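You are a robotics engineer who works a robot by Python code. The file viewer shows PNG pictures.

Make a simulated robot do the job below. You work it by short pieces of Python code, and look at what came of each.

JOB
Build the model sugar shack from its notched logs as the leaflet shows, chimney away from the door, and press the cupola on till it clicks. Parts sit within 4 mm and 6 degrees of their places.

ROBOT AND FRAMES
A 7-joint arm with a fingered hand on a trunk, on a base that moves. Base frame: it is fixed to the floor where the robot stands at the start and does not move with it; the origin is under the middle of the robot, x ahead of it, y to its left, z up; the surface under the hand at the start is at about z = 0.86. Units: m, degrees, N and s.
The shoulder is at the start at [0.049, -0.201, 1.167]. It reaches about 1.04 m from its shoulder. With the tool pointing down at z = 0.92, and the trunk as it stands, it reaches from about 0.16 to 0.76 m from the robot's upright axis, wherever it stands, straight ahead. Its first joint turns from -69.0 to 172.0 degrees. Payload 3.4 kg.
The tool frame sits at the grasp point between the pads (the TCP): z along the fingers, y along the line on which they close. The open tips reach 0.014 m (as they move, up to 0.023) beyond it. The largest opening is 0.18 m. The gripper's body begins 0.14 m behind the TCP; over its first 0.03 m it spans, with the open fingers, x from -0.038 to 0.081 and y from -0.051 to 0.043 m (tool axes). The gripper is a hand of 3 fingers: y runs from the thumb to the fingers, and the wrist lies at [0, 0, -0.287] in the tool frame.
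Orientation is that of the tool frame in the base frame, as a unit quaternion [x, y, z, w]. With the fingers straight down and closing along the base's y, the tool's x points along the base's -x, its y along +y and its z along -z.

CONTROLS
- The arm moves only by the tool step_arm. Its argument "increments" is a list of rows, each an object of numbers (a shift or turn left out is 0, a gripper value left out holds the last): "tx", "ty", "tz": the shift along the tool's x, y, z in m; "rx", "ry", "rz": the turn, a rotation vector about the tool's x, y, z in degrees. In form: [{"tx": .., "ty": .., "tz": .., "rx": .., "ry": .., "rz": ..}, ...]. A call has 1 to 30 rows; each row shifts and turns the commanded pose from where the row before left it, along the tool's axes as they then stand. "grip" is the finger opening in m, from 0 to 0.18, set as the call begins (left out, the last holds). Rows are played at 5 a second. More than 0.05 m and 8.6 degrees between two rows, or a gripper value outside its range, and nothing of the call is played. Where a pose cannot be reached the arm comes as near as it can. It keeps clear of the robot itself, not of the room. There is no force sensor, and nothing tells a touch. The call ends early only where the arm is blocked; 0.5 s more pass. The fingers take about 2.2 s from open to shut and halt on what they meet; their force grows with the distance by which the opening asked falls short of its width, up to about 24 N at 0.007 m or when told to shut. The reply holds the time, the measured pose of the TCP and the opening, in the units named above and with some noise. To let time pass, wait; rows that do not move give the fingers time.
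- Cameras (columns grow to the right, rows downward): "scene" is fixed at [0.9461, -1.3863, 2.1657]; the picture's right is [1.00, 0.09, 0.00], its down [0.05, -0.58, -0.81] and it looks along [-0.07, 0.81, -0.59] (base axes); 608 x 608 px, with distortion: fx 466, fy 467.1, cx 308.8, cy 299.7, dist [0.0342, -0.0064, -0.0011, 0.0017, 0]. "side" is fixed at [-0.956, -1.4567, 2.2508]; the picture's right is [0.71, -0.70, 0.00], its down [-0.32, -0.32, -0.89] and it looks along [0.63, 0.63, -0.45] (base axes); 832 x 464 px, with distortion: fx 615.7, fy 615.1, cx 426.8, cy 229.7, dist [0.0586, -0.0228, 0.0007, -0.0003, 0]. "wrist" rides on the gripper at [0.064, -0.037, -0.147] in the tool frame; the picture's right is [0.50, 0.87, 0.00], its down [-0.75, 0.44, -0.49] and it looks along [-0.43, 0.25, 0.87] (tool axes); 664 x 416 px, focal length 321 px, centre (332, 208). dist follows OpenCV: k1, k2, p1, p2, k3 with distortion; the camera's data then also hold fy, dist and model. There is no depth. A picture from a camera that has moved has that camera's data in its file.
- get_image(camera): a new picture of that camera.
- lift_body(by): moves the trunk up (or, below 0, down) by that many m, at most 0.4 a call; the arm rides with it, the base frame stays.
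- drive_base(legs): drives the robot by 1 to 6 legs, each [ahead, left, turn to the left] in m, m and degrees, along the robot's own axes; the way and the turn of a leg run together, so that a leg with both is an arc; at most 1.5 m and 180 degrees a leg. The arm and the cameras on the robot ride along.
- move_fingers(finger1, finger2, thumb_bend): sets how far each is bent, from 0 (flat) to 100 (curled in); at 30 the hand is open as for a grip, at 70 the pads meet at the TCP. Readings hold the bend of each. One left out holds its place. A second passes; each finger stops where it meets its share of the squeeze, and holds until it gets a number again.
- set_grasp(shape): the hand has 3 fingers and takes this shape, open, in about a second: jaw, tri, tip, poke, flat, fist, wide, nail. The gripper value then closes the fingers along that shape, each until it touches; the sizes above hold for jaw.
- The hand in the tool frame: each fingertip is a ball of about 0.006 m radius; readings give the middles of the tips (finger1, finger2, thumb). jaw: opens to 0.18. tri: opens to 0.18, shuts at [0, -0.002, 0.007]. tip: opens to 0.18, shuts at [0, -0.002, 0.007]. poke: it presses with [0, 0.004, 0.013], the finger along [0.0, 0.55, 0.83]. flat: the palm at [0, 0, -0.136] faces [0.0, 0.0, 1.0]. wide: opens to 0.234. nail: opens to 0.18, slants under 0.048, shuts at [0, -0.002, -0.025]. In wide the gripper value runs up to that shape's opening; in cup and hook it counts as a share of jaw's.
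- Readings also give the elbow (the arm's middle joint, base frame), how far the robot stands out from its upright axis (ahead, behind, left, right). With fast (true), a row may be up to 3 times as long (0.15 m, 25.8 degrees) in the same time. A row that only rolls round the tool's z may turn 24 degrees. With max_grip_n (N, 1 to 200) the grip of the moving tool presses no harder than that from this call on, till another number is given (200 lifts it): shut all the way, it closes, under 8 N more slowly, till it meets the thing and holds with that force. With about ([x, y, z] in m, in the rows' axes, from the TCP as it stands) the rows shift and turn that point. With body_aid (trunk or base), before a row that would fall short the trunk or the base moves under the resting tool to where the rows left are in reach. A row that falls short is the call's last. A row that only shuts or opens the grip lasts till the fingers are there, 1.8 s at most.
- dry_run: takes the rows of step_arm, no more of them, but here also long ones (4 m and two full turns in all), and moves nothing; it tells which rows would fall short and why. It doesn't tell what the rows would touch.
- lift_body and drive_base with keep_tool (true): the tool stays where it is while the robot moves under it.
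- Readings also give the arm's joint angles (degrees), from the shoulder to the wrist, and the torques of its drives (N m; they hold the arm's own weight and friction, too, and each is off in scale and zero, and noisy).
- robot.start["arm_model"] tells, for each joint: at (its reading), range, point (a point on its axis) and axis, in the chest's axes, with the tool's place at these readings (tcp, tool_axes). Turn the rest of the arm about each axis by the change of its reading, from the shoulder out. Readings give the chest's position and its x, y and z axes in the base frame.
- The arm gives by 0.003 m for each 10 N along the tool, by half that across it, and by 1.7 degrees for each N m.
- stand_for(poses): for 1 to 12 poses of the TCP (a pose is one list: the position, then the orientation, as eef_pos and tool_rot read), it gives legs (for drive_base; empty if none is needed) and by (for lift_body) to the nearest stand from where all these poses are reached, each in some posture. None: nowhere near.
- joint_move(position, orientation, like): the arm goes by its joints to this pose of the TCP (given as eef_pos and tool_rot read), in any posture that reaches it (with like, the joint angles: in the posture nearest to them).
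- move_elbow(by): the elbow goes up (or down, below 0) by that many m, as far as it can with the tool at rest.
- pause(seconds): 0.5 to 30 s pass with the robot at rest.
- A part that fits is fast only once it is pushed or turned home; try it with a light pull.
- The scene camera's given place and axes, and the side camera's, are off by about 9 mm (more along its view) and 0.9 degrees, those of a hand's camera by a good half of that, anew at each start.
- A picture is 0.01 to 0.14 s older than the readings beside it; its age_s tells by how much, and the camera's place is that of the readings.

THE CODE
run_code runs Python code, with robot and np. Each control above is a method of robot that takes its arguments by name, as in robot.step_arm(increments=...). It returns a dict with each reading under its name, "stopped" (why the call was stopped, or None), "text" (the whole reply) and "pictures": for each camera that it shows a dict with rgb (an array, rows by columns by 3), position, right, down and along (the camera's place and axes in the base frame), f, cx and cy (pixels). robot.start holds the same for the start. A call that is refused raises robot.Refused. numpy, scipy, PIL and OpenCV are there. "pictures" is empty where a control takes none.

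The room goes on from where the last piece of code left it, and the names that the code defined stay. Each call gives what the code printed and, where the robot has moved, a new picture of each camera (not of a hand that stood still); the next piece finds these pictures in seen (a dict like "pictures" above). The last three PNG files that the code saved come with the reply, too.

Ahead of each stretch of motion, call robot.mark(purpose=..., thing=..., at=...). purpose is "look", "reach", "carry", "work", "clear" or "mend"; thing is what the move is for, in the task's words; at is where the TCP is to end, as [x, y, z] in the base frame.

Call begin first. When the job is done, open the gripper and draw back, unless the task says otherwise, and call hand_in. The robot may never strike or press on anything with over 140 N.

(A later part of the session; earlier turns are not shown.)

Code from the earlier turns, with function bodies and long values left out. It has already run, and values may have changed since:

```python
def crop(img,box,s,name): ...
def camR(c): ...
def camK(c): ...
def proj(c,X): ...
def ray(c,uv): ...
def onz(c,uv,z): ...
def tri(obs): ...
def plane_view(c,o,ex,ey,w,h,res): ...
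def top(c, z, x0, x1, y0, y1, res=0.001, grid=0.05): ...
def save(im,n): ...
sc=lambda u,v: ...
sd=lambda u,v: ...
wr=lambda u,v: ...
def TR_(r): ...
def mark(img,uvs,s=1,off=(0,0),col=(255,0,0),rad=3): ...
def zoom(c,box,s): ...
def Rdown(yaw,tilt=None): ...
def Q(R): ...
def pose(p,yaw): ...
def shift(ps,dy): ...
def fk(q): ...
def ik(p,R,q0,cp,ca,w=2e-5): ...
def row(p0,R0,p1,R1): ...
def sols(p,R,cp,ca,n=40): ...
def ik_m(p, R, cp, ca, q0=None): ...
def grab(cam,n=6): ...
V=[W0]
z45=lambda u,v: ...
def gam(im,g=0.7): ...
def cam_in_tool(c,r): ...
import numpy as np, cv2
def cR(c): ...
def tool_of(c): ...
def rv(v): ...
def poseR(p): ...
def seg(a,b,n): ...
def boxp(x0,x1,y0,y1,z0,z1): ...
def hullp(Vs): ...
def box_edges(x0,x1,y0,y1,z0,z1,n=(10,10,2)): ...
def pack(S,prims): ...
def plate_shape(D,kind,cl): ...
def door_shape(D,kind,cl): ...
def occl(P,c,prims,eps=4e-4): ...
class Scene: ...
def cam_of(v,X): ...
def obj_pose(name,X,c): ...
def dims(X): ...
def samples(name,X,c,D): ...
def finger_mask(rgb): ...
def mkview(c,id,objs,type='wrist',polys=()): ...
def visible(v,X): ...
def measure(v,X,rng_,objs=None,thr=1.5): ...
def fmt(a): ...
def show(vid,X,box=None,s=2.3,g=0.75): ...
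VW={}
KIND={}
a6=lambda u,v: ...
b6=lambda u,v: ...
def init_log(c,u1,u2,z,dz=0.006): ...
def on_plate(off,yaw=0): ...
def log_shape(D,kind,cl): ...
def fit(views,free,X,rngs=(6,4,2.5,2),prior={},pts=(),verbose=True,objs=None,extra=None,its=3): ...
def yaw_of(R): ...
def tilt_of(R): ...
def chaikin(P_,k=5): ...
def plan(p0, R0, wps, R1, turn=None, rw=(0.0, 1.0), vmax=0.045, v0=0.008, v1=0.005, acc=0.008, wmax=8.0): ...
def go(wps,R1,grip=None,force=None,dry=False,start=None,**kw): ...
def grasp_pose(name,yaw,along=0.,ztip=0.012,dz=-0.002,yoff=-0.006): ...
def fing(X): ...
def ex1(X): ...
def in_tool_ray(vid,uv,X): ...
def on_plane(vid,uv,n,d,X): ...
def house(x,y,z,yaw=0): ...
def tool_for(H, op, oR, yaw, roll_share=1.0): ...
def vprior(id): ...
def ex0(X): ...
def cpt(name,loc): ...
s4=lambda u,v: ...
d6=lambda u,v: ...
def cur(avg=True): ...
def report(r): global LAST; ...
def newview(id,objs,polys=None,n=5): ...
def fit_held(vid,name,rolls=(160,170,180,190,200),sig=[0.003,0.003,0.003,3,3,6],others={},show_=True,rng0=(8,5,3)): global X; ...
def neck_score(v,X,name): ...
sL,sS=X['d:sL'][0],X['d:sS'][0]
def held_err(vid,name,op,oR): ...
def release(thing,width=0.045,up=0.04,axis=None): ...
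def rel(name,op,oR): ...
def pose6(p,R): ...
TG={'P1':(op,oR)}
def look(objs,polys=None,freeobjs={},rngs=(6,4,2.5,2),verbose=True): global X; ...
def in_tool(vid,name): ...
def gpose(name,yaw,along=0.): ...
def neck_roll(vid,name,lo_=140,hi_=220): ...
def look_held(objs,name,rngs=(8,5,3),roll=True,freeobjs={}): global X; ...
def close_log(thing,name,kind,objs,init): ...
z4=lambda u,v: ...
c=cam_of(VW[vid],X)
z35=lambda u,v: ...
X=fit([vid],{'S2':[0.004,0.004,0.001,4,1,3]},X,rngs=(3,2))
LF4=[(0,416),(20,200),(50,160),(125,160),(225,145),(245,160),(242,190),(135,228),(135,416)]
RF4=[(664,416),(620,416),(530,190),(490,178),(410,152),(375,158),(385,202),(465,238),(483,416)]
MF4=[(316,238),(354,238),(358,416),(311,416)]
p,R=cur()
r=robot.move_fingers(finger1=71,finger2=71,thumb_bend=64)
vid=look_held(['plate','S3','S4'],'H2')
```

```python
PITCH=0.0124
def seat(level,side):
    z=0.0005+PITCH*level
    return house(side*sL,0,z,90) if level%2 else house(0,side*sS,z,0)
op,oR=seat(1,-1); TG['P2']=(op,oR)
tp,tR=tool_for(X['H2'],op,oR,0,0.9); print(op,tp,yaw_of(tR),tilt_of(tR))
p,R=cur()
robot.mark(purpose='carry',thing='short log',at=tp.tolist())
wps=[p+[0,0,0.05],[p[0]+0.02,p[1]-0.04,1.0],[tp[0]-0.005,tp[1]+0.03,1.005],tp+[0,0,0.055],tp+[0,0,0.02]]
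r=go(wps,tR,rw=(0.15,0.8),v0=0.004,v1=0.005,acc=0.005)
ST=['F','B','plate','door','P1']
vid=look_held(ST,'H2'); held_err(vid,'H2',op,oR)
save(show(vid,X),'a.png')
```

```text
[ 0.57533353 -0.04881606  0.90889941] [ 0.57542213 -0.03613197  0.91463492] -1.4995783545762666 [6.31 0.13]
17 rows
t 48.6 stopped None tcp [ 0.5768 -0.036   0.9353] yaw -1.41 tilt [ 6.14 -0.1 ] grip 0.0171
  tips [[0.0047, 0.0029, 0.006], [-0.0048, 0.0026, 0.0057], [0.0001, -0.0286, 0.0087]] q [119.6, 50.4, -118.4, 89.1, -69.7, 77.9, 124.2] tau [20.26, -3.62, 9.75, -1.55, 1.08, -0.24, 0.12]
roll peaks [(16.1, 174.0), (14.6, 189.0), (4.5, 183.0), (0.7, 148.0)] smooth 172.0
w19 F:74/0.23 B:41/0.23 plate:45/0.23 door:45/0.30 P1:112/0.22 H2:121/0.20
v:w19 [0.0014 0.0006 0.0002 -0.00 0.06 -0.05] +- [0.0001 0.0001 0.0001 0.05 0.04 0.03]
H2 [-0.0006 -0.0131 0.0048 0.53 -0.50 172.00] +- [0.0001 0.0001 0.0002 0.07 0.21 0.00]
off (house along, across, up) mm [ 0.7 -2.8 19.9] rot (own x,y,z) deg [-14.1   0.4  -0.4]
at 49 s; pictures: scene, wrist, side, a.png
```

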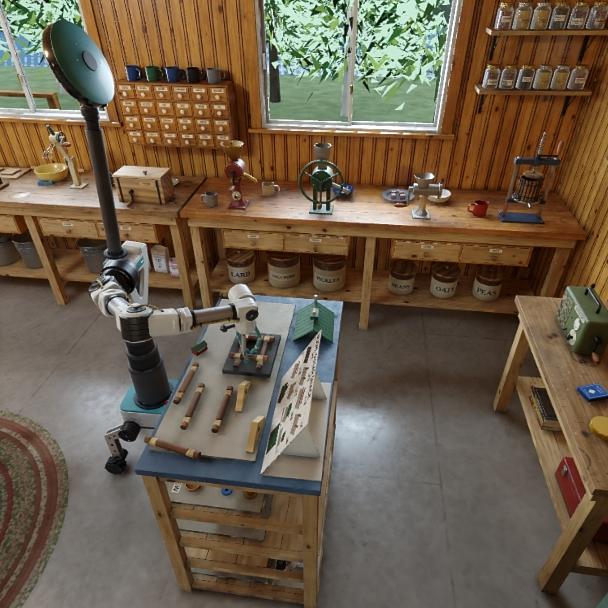

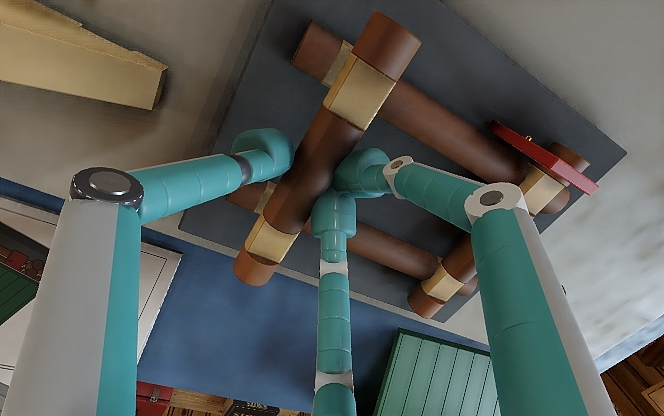

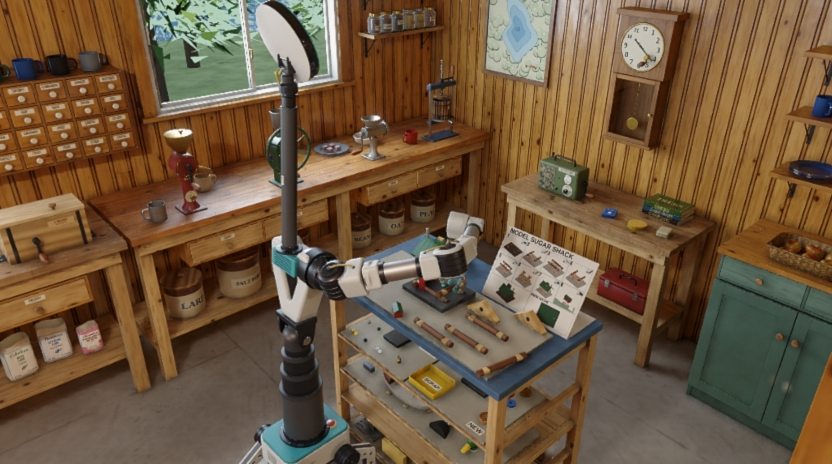

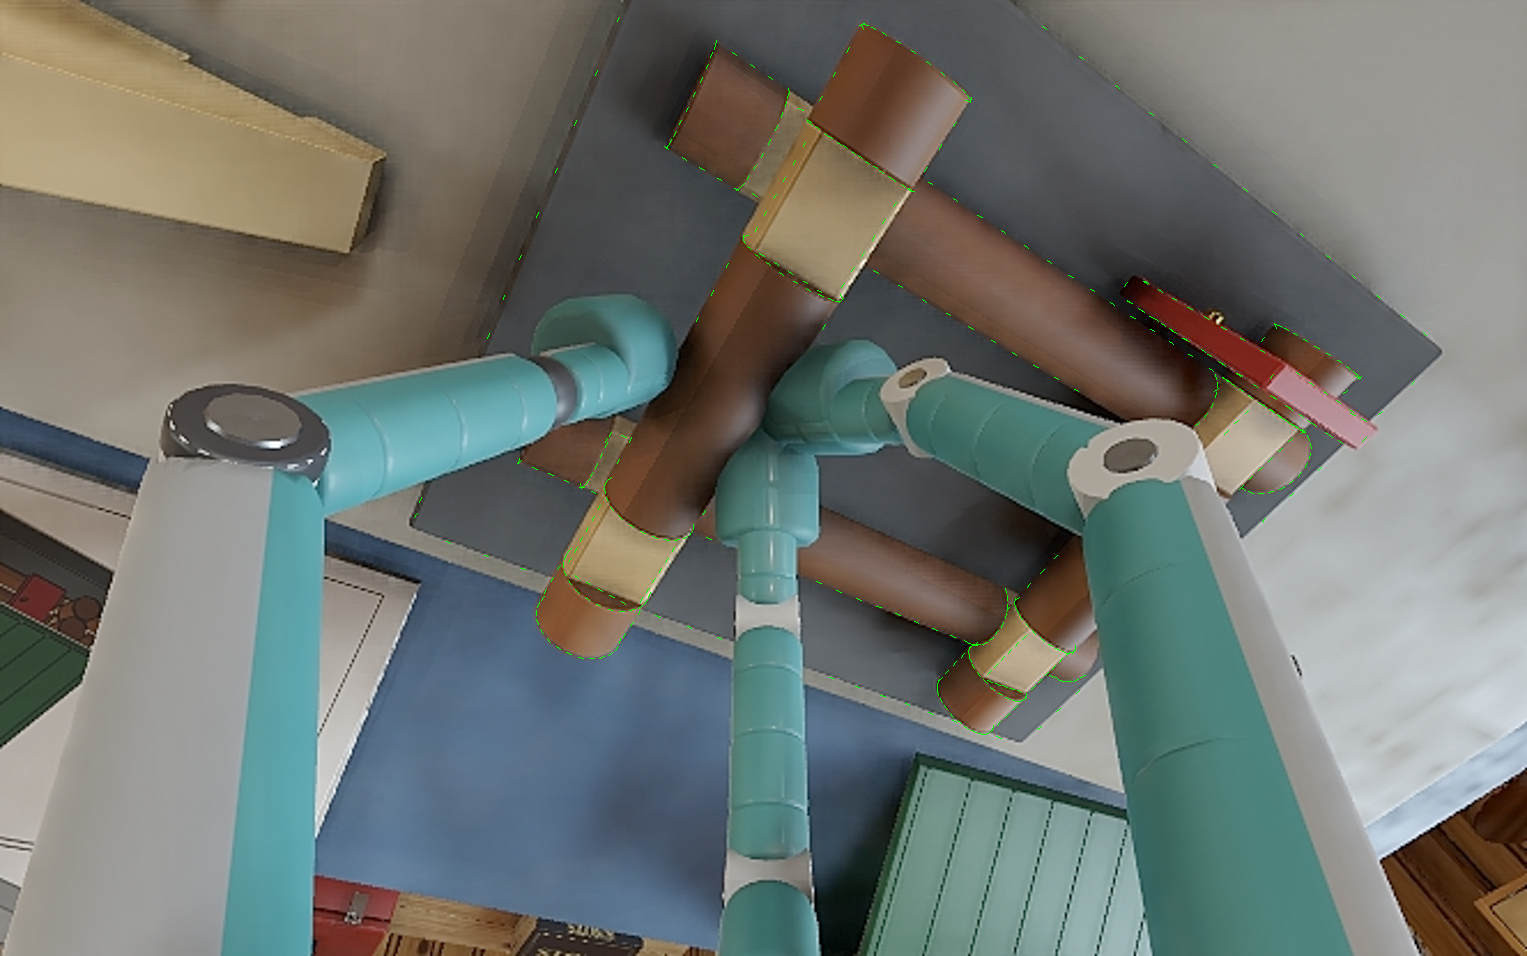

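```python
X['H2'][5]=188
def lower_in(vid,name,op,oR,yaw,objs,share=0.9,extra=0.0):
    cp,cRr=held_err(vid,name,op,oR)
    tp,tR=tool_for(X[name],op,oR,yaw,share); h=cp[2]-tp[2]
    r=go([tp+[0,0,h*0.75],tp+[0,0,h*0.35],tp-[0,0,extra]],tR,start=(cp,cRr),rw=(0,0.4),vmax=0.005,v0=0.003,v1=0.002,acc=0.001)
    vid=look_held(objs,name,rngs=(5,3),roll=False); held_err(vid,name,op,oR); return vid
vid=lower_in(vid,'H2',op,oR,0,ST)
save(show(vid,X),'a.png')
```

```text
off (house along, across, up) mm [ 0.7 -2.8 19.9] rot (own x,y,z) deg [ 1.9  0.3 -0.4]
6 rows
t 50.2 stopped None tcp [ 0.5748 -0.0372  0.9155] yaw -0.87 tilt [7.35 0.1 ] grip 0.0171
  tips [[0.0047, 0.0029, 0.006], [-0.0048, 0.0026, 0.0057], [0.0001, -0.0286, 0.0087]] q [117.6, 51.3, -118.4, 89.5, -70.1, 75.8, 123.1] tau [20.16, -4.51, 9.92, -1.66, 1.17, -0.32, 0.12]
w20 F:62/0.35 B:40/0.40 plate:47/0.10 door:46/0.43 P1:108/0.29 H2:132/0.26
v:w20 [0.0010 0.0003 0.0001 0.05 0.09 -0.03] +- [0.0001 0.0001 0.0001 0.05 0.04 0.03]
H2 [-0.0006 -0.0132 0.0049 0.68 -0.61 188.00] +- [0.0001 0.0001 0.0002 0.07 0.23 0.00]
off (house along, across, up) mm [ 0.1 -0.5  0.3] rot (own x,y,z) deg [ 0.6  0.2 -0. ]
at 50 s; pictures: scene, wrist, side, a.png
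```

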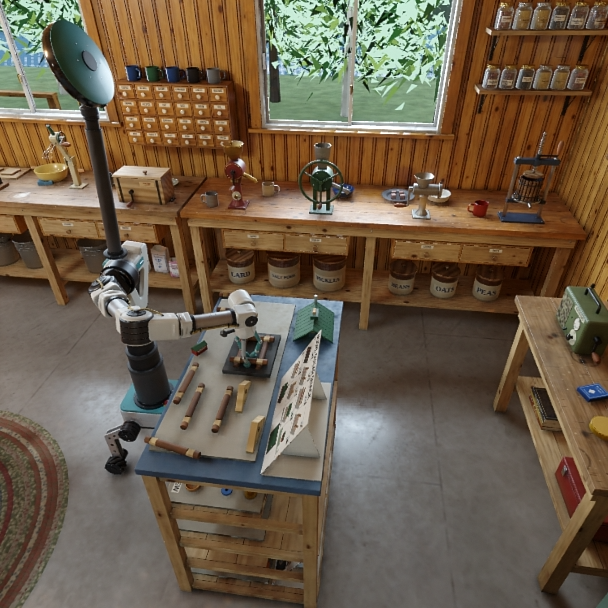

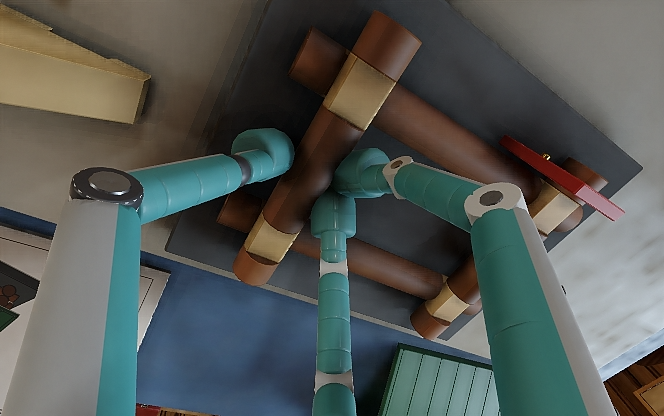

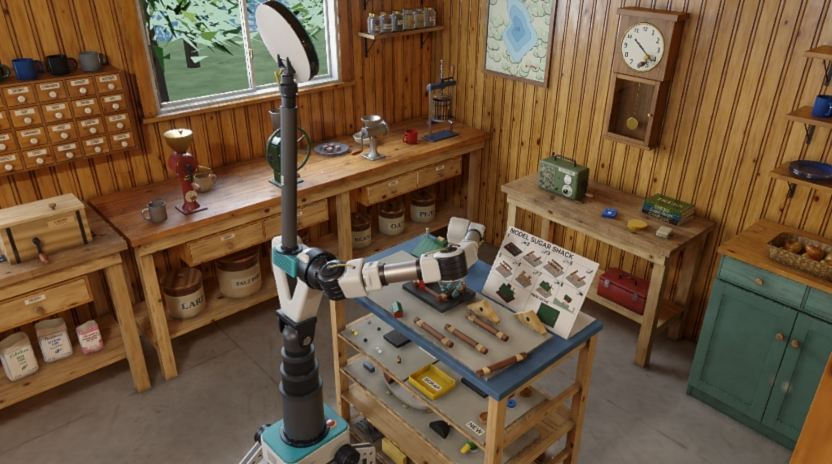

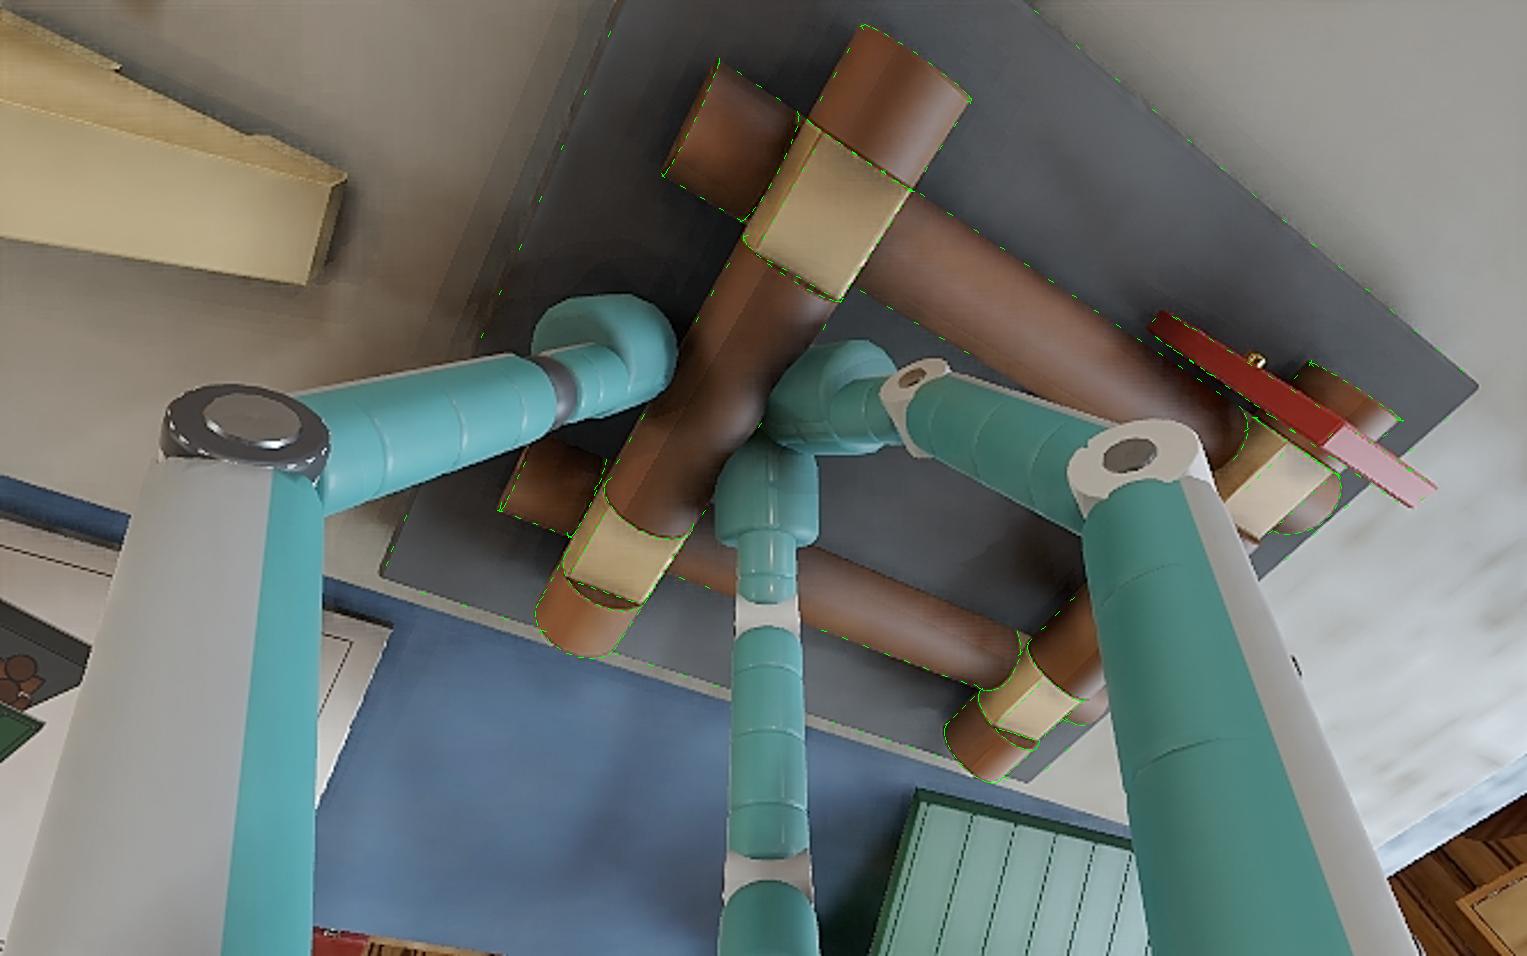

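```python
def release2(thing,up=0.035,pre=(65,65,55),axis=None):
    p,R=cur(); tgt=p+(-R[:,2] if axis is None else np.array(axis))*up
    robot.mark(purpose='clear',thing=thing,at=tgt.tolist())
    robot.move_fingers(finger1=pre[0],finger2=pre[1],thumb_bend=pre[2])
    rows,_,_=plan(p,R,[tgt],R,v0=0.004,v1=0.012,acc=0.004)
    r=robot.step_arm(increments=rows); report(r); return r
LF5=[(0,416),(0,280),(25,160),(110,155),(205,138),(228,155),(228,185),(118,225),(118,416)]
RF5=[(664,416),(640,416),(560,185),(510,168),(425,143),(395,150),(400,195),(485,232),(500,416)]
MF5=[(316,250),(354,250),(358,416),(311,416)]
FP=[LF5,RF5,MF5]
def check_placed(name,kind,objs):
    op,oR=TG[name]; X[name]=pose6(op,oR); KIND[name]=kind
    vid=look(objs+[name],freeobjs={name:[0.003,0.003,0.003,3,3,4]},rngs=(5,3,2)); rel(name,op,oR); return vid
release2('short log')
vid=check_placed('P2','short',ST); ST=ST+['P2']
save(show(vid,X),'a.png')
```

```text
t 52.4 stopped None tcp [ 0.5744 -0.0401  0.9505] yaw -0.86 tilt [7.29 0.13] grip 0.0356
  tips [[0.0143, 0.0087, 0.007], [-0.0143, 0.0086, 0.0068], [0.0005, -0.0398, 0.0068]] q [122.9, 51.3, -120.0, 89.2, -67.1, 78.6, 122.3] tau [20.34, -5.44, 9.94, -2.56, 1.28, -0.07, 0.02]
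w21 F:57/0.39 B:53/0.27 plate:54/0.16 door:47/0.30 P1:100/0.16 P2:140/0.20
v:w21 [0.0005 0.0002 0.0003 0.03 0.02 -0.05] +- [0.0001 0.0001 0.0002 0.05 0.05 0.03]
P2 [0.5758 -0.0490 0.9090 178.73 -0.25 3.67] +- [0.0001 0.0001 0.0003 0.11 0.32 0.84]
P2 off mm [-0.2 -0.4  0.1] rot deg [ 3.7 -0.2  0.4]
at 52 s; pictures: scene, wrist, side, a.png
```

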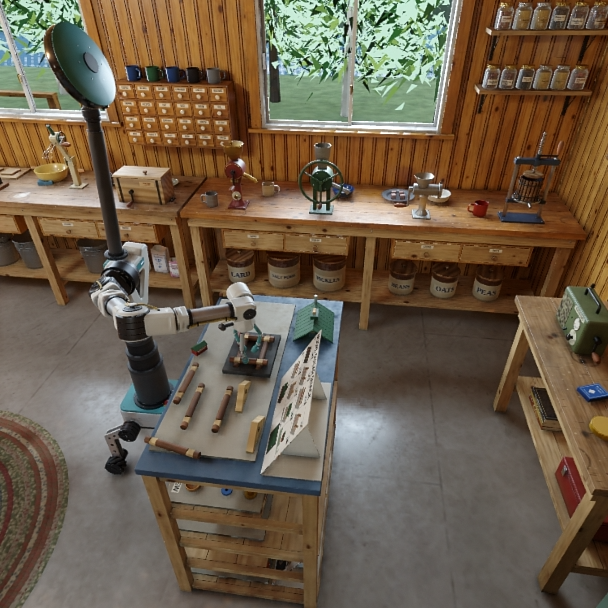

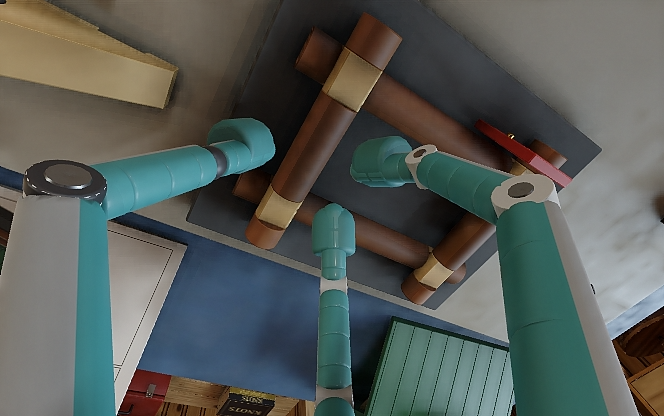

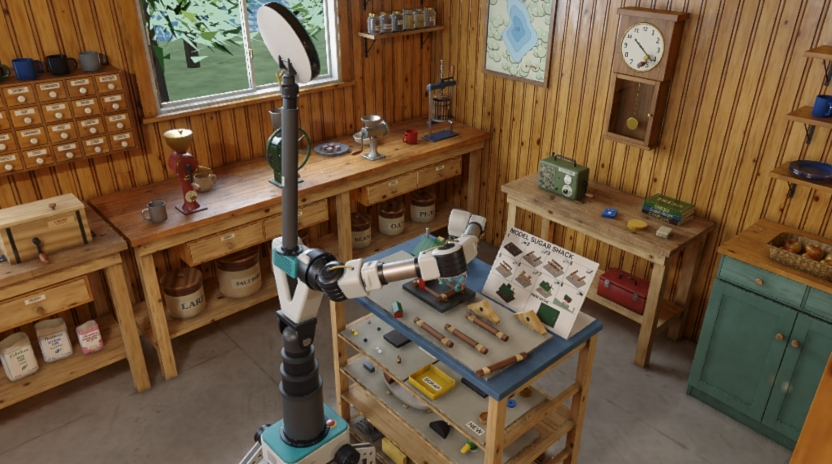

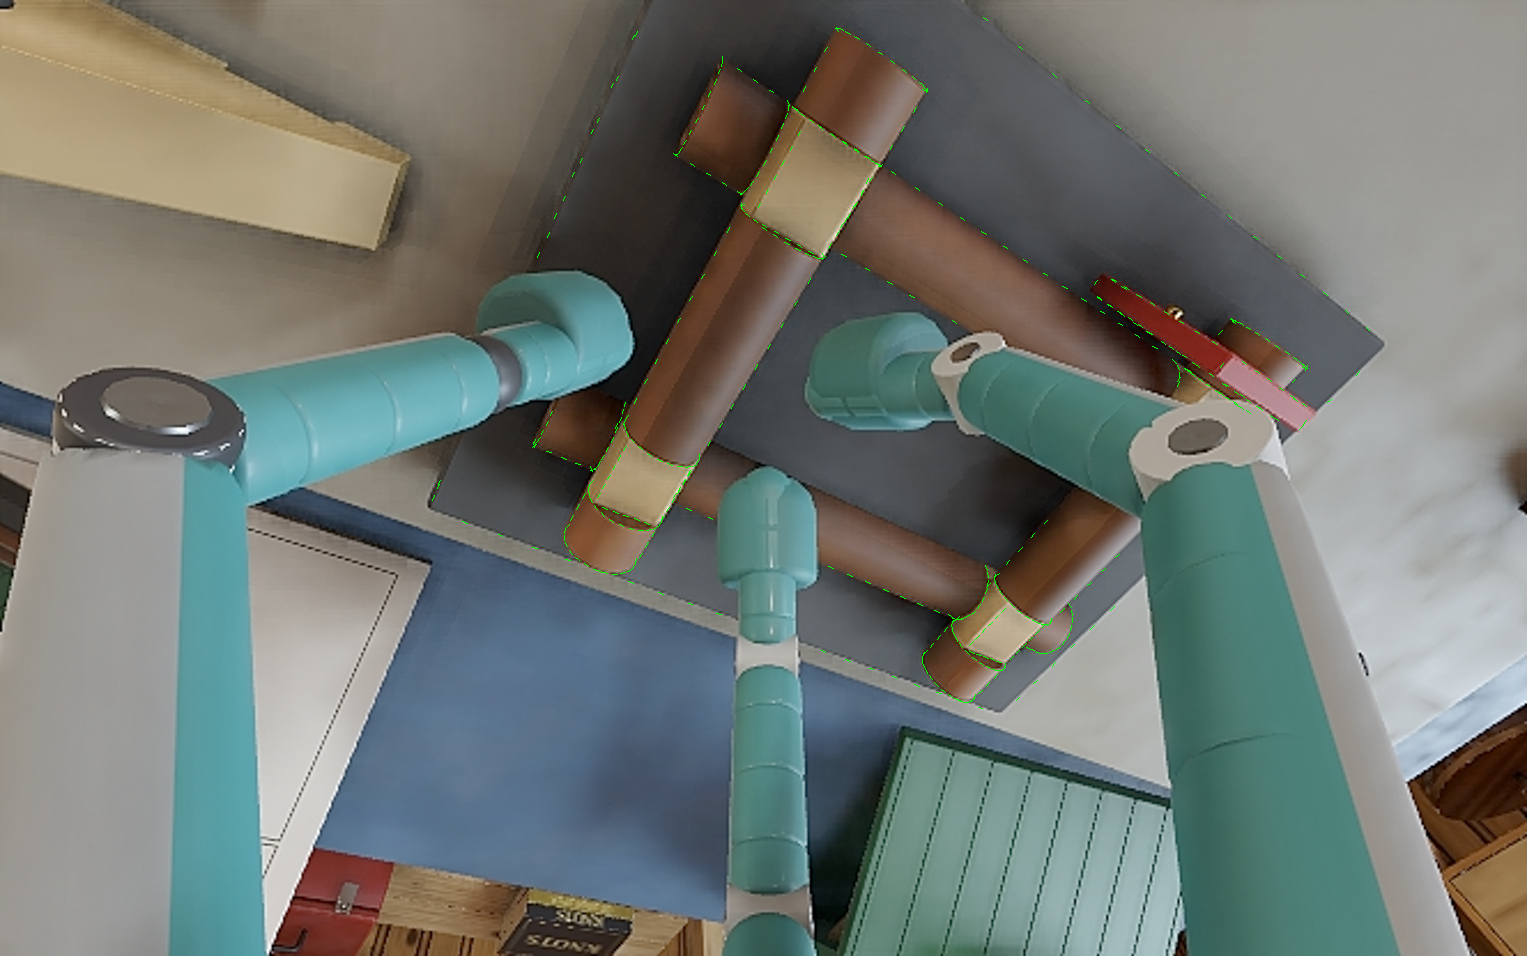

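```python
X['d:h'][0]=0.006; X['P1'][5]=0; X['P2'][5]=0
def gpose(name,yaw,along=0.,lean=0.):
    o=X[name]; y=o[3]+180*round((yaw-o[3])/180); R=Rdown(y)@rv([lean,0,0])
    return o[:3]-R@[along,-0.0132,0.0043],R
gp,gR=gpose('L1',90); p,R=cur(); print(gp)
robot.mark(purpose='reach',thing='long log',at=gp.tolist())
r=go([p+[-0.03,-0.01,0.025],[gp[0]+0.02,gp[1]+0.01,0.975],gp+[0,0,0.033]],gR,rw=(0,0.9),v0=0.012,v1=0.006,acc=0.005)
vid=look(ST+['L1','L2','L3'],freeobjs={'L1':[0.003,0.003,0.0005,3,0,3]}); in_tool(vid,'L1')
save(show(vid,X),'a.png')
```

```text
[ 0.34558722 -0.16696795  0.89230838]
16 rows
t 56.0 stopped None tcp [ 0.342  -0.1665  0.926 ] yaw 85.93 tilt [0.08 0.36] grip 0.0356
  tips [[0.0143, 0.0087, 0.007], [-0.0143, 0.0086, 0.0068], [0.0005, -0.0398, 0.0068]] q [127.3, 90.8, -113.0, 126.0, -85.3, 97.8, 39.7] tau [7.2, -7.75, 8.47, 0.03, 0.99, -0.17, 0.14]
w22 plate:6/0.44 P2:3/0.70 L1:123/0.22 L2:56/0.25
v:w22 [0.0013 -0.0032 -0.0006 0.00 -0.00 -0.00] +- [0.0001 0.0001 0.0004 0.06 0.06 0.06]
L1 [0.3587 -0.1678 0.8880 86.12 0.00 -3.22] +- [0.0001 0.0001 0.0003 0.08 0.00 1.45]
L1 in tool [-0.0026 -0.0162  0.0381] yaw -0.2
at 56 s; pictures: scene, wrist, side, a.png
```

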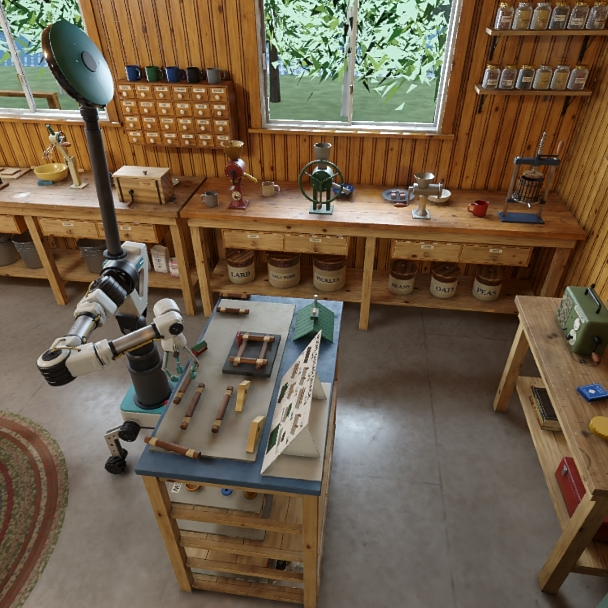

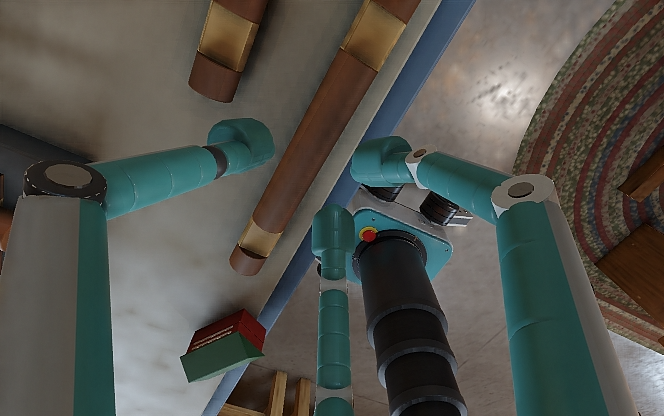

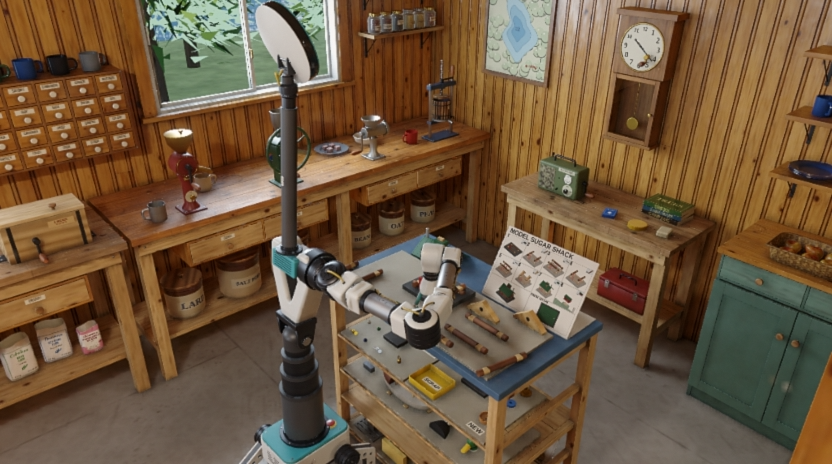

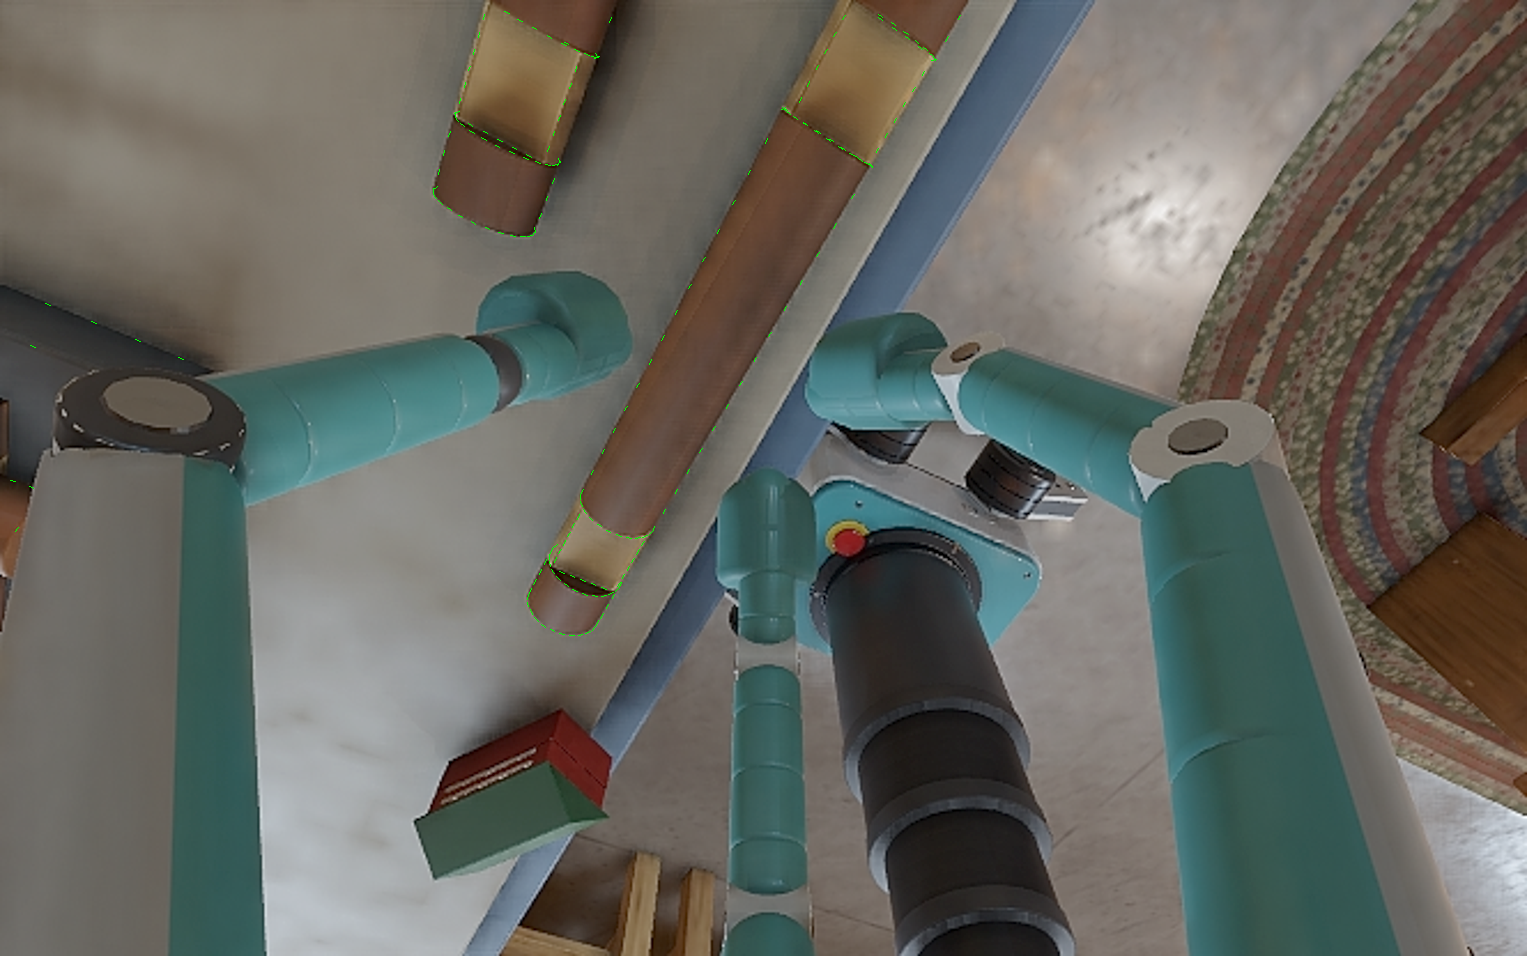

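```python
def descend_pinch(vid,name,yaw,objs,hname,thing,along=0.,lean=0.,tol=0.0025):
    cp,cRr=cam_of(VW[vid],X)['tool']; gp,gR=gpose(name,yaw,along,lean); ax=-gR[:,2]; h=(cp-gp)@ax
    robot.mark(purpose='reach',thing=thing,at=gp.tolist())
    r=go([gp+ax*h*0.7,gp+ax*h*0.3,gp],gR,start=(cp,cRr),rw=(0,0.4),vmax=0.01,v0=0.005,v1=0.003,acc=0.002)
    if r is None or r['stopped']: return None
    vid=look(objs+[name],freeobjs={name:[0.003,0.003,0.0005,3,0,3]}); t=in_tool(vid,name)
    if abs(t[1]+0.0132)>tol or abs(t[0]-along)>0.005 or abs(t[2]-0.0043)>0.002:
        print('NOT CENTRED'); save(show(vid,X),'a.png'); return vid
    return pinch(hname,KIND[name],objs,t)
def pinch(hname,kind,objs,t,roll=180.):
    r=robot.move_fingers(finger1=71,finger2=71,thumb_bend=64); report(r); print(r['bend'])
    KIND[hname]=kind; X[hname]=np.array([t[0],-0.0132,t[2],0,0,roll])
    vid=look_held(objs,hname); save(show(vid,X),'a.png'); save(gam(zoom(V[-1],(200,0,470,340),4)),'b.png'); return vid
vid=descend_pinch(vid,'L1',90,ST+['L2','L3'],'H3','long log')
```

```text
6 rows
t 57.5 stopped None tcp [ 0.3467 -0.1647  0.8935] yaw 86.41 tilt [ 0.11 -0.01] grip 0.0356
  tips [[0.0143, 0.0087, 0.007], [-0.0143, 0.0086, 0.0068], [0.0005, -0.0398, 0.0068]] q [123.6, 90.9, -114.9, 126.2, -88.7, 92.8, 39.0] tau [7.19, -7.17, 8.56, 0.12, 1.0, -0.21, 0.09]
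w23 plate:1/2.11 L2:55/0.55 L1:119/0.23
v:w23 [0.0010 -0.0018 -0.0007 0.01 0.01 -0.00] +- [0.0001 0.0002 0.0004 0.06 0.06 0.06]
L1 [0.3590 -0.1670 0.8877 86.10 0.00 -6.19] +- [0.0001 0.0002 0.0004 0.08 0.00 0.98]
L1 in tool [ 0.0001 -0.0116  0.0047] yaw 0.3
t 58.8 stopped None tcp [ 0.3472 -0.1644  0.8947] yaw 86.30 tilt [ 0.13 -0.18] grip 0.0163
  tips [[0.0049, 0.0026, 0.0072], [-0.005, 0.0026, 0.0071], [0.0002, -0.0272, 0.0077]] q [123.7, 90.9, -114.9, 126.2, -88.7, 92.8, 39.0] tau [7.46, -6.61, 8.39, -0.06, 1.15, 0.02, 0.06]
[70.0, 70.0, 62.0]
roll peaks [(17.7, 173.0), (17.6, 169.0), (15.8, 175.0), (8.3, 167.0)] smooth 173.0
w24 plate:3/1.02 L2:63/0.29 H3:104/0.21
v:w24 [0.0006 -0.0036 -0.0017 0.00 0.01 -0.00] +- [0.0001 0.0001 0.0004 0.06 0.06 0.06]
H3 [-0.0004 -0.0125 0.0051 -0.05 0.15 173.00] +- [0.0001 0.0001 0.0003 0.07 0.24 0.00]
at 59 s; pictures: scene, wrist, side, a.png, b.png
```

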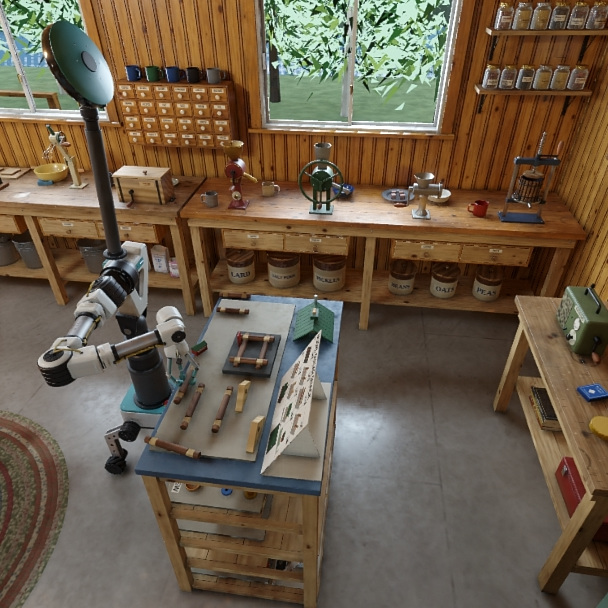

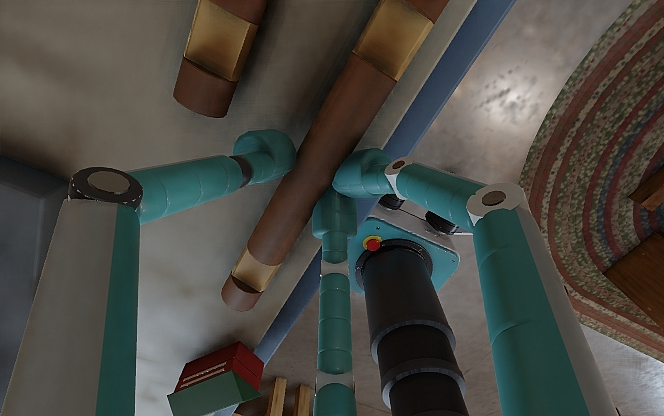

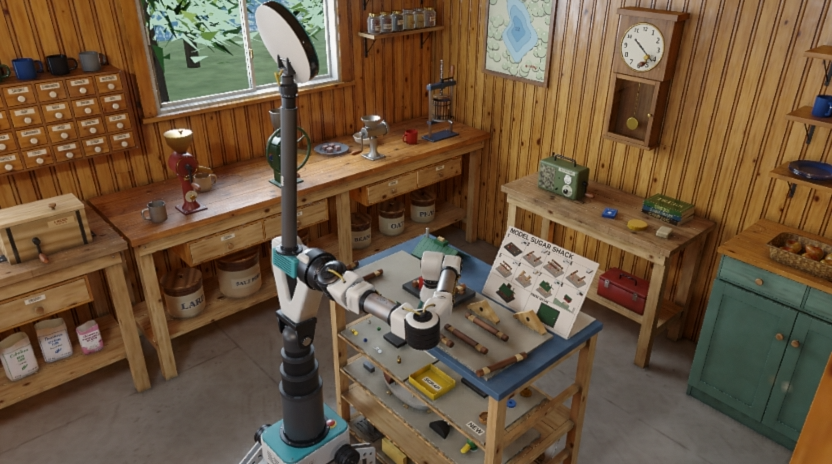

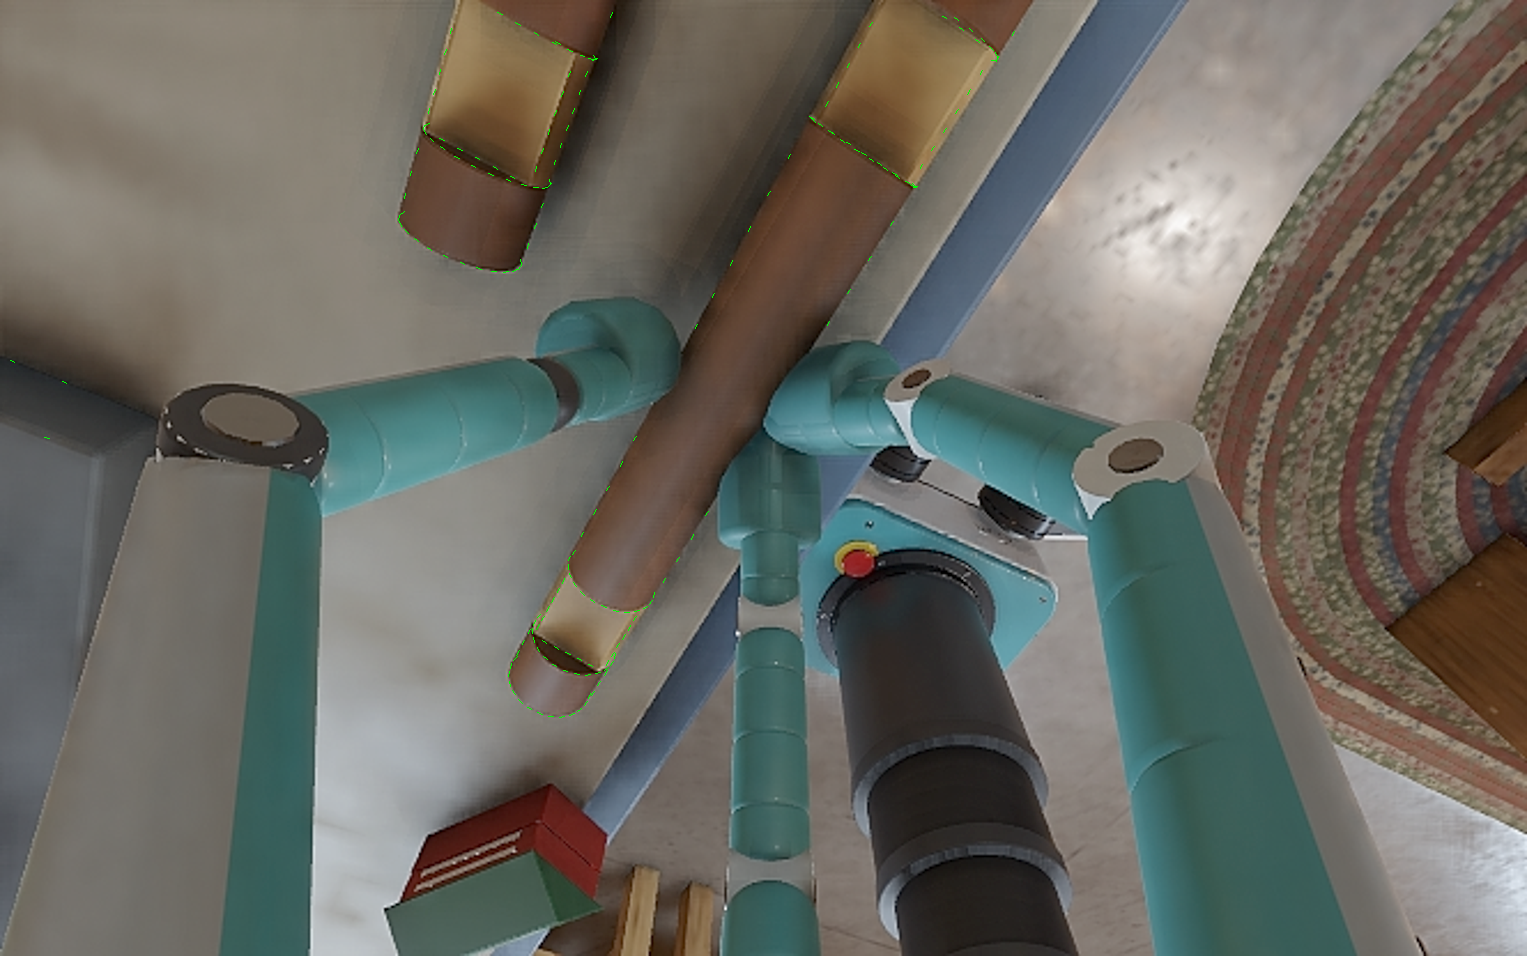

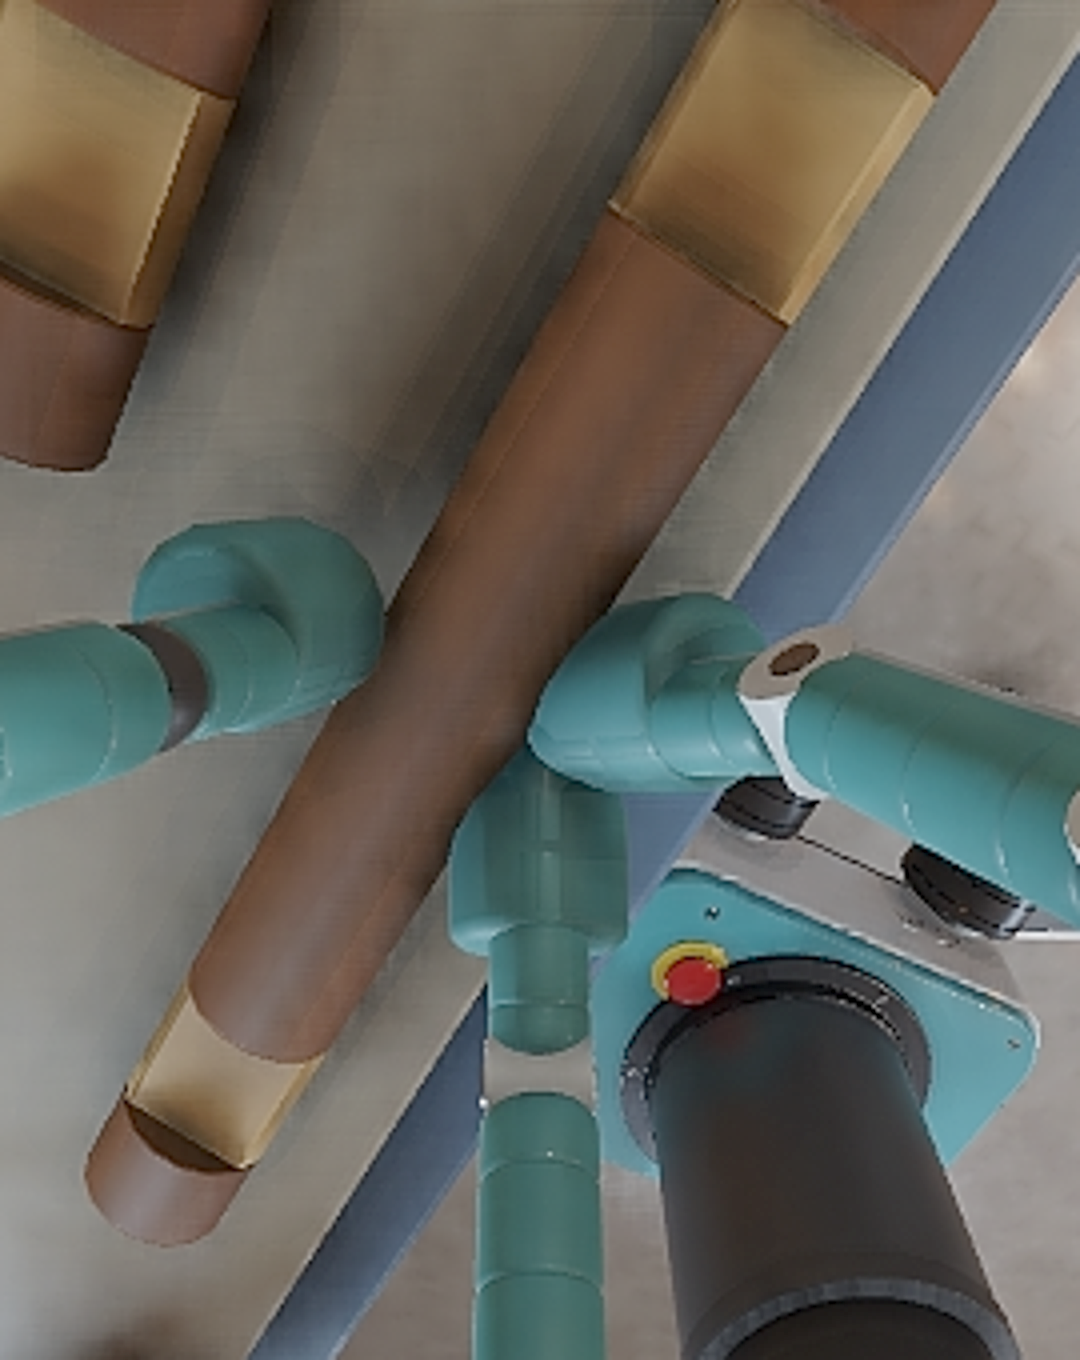

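```python
X['H3'][5]=171.5
op,oR=seat(2,-1); TG['P3']=(op,oR)
tp,tR=tool_for(X['H3'],op,oR,90,0.9); print(op,tp,yaw_of(tR),tilt_of(tR))
p,R=cur()
robot.mark(purpose='carry',thing='long log',at=tp.tolist())
wps=[p+[0,0,0.05],[p[0]+0.04,p[1]+0.03,1.0],[tp[0]-0.02,tp[1]-0.015,1.01],tp+[0,0,0.055],tp+[0,0,0.02]]
r=go(wps,tR,rw=(0.15,0.8),v0=0.004,v1=0.005,acc=0.005)
vid=look_held(ST,'H3',roll=False); neck_roll(vid,'H3'); held_err(vid,'H3',op,oR)
save(show(vid,X),'a.png')
```

```text
[0.62254915 0.02021975 0.92129941] [0.6094802  0.02020639 0.92469926] 88.35854457418746 [-0.06 -7.65]
17 rows
t 62.7 stopped None tcp [0.61   0.0198 0.9408] yaw 88.21 tilt [-0.09 -7.35] grip 0.0162
  tips [[0.0037, 0.0029, 0.0058], [-0.005, 0.0026, 0.0071], [0.0002, -0.0272, 0.0077]] q [117.8, 41.9, -112.9, 89.8, -79.2, 77.5, 46.3] tau [22.12, -2.38, 9.86, -1.82, 0.93, -0.27, 0.09]
w25 F:53/0.31 B:1/0.59 plate:38/0.24 door:42/0.61 P1:94/0.20 P2:94/0.42 H3:101/0.20
v:w25 [0.0031 -0.0012 0.0011 -0.07 0.02 -0.10] +- [0.0001 0.0001 0.0001 0.04 0.05 0.03]
H3 [-0.0004 -0.0126 0.0057 0.41 -0.16 171.50] +- [0.0001 0.0001 0.0003 0.07 0.22 0.00]
roll peaks [(18.3, 170.0), (5.3, 167.0), (4.3, 159.0), (3.3, 144.0)] smooth 173.0
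off (house along, across, up) mm [-0.5 -2.8 16.4] rot (own x,y,z) deg [ 1.2 -0.3 -0.7]
at 63 s; pictures: scene, wrist, side, a.png
```

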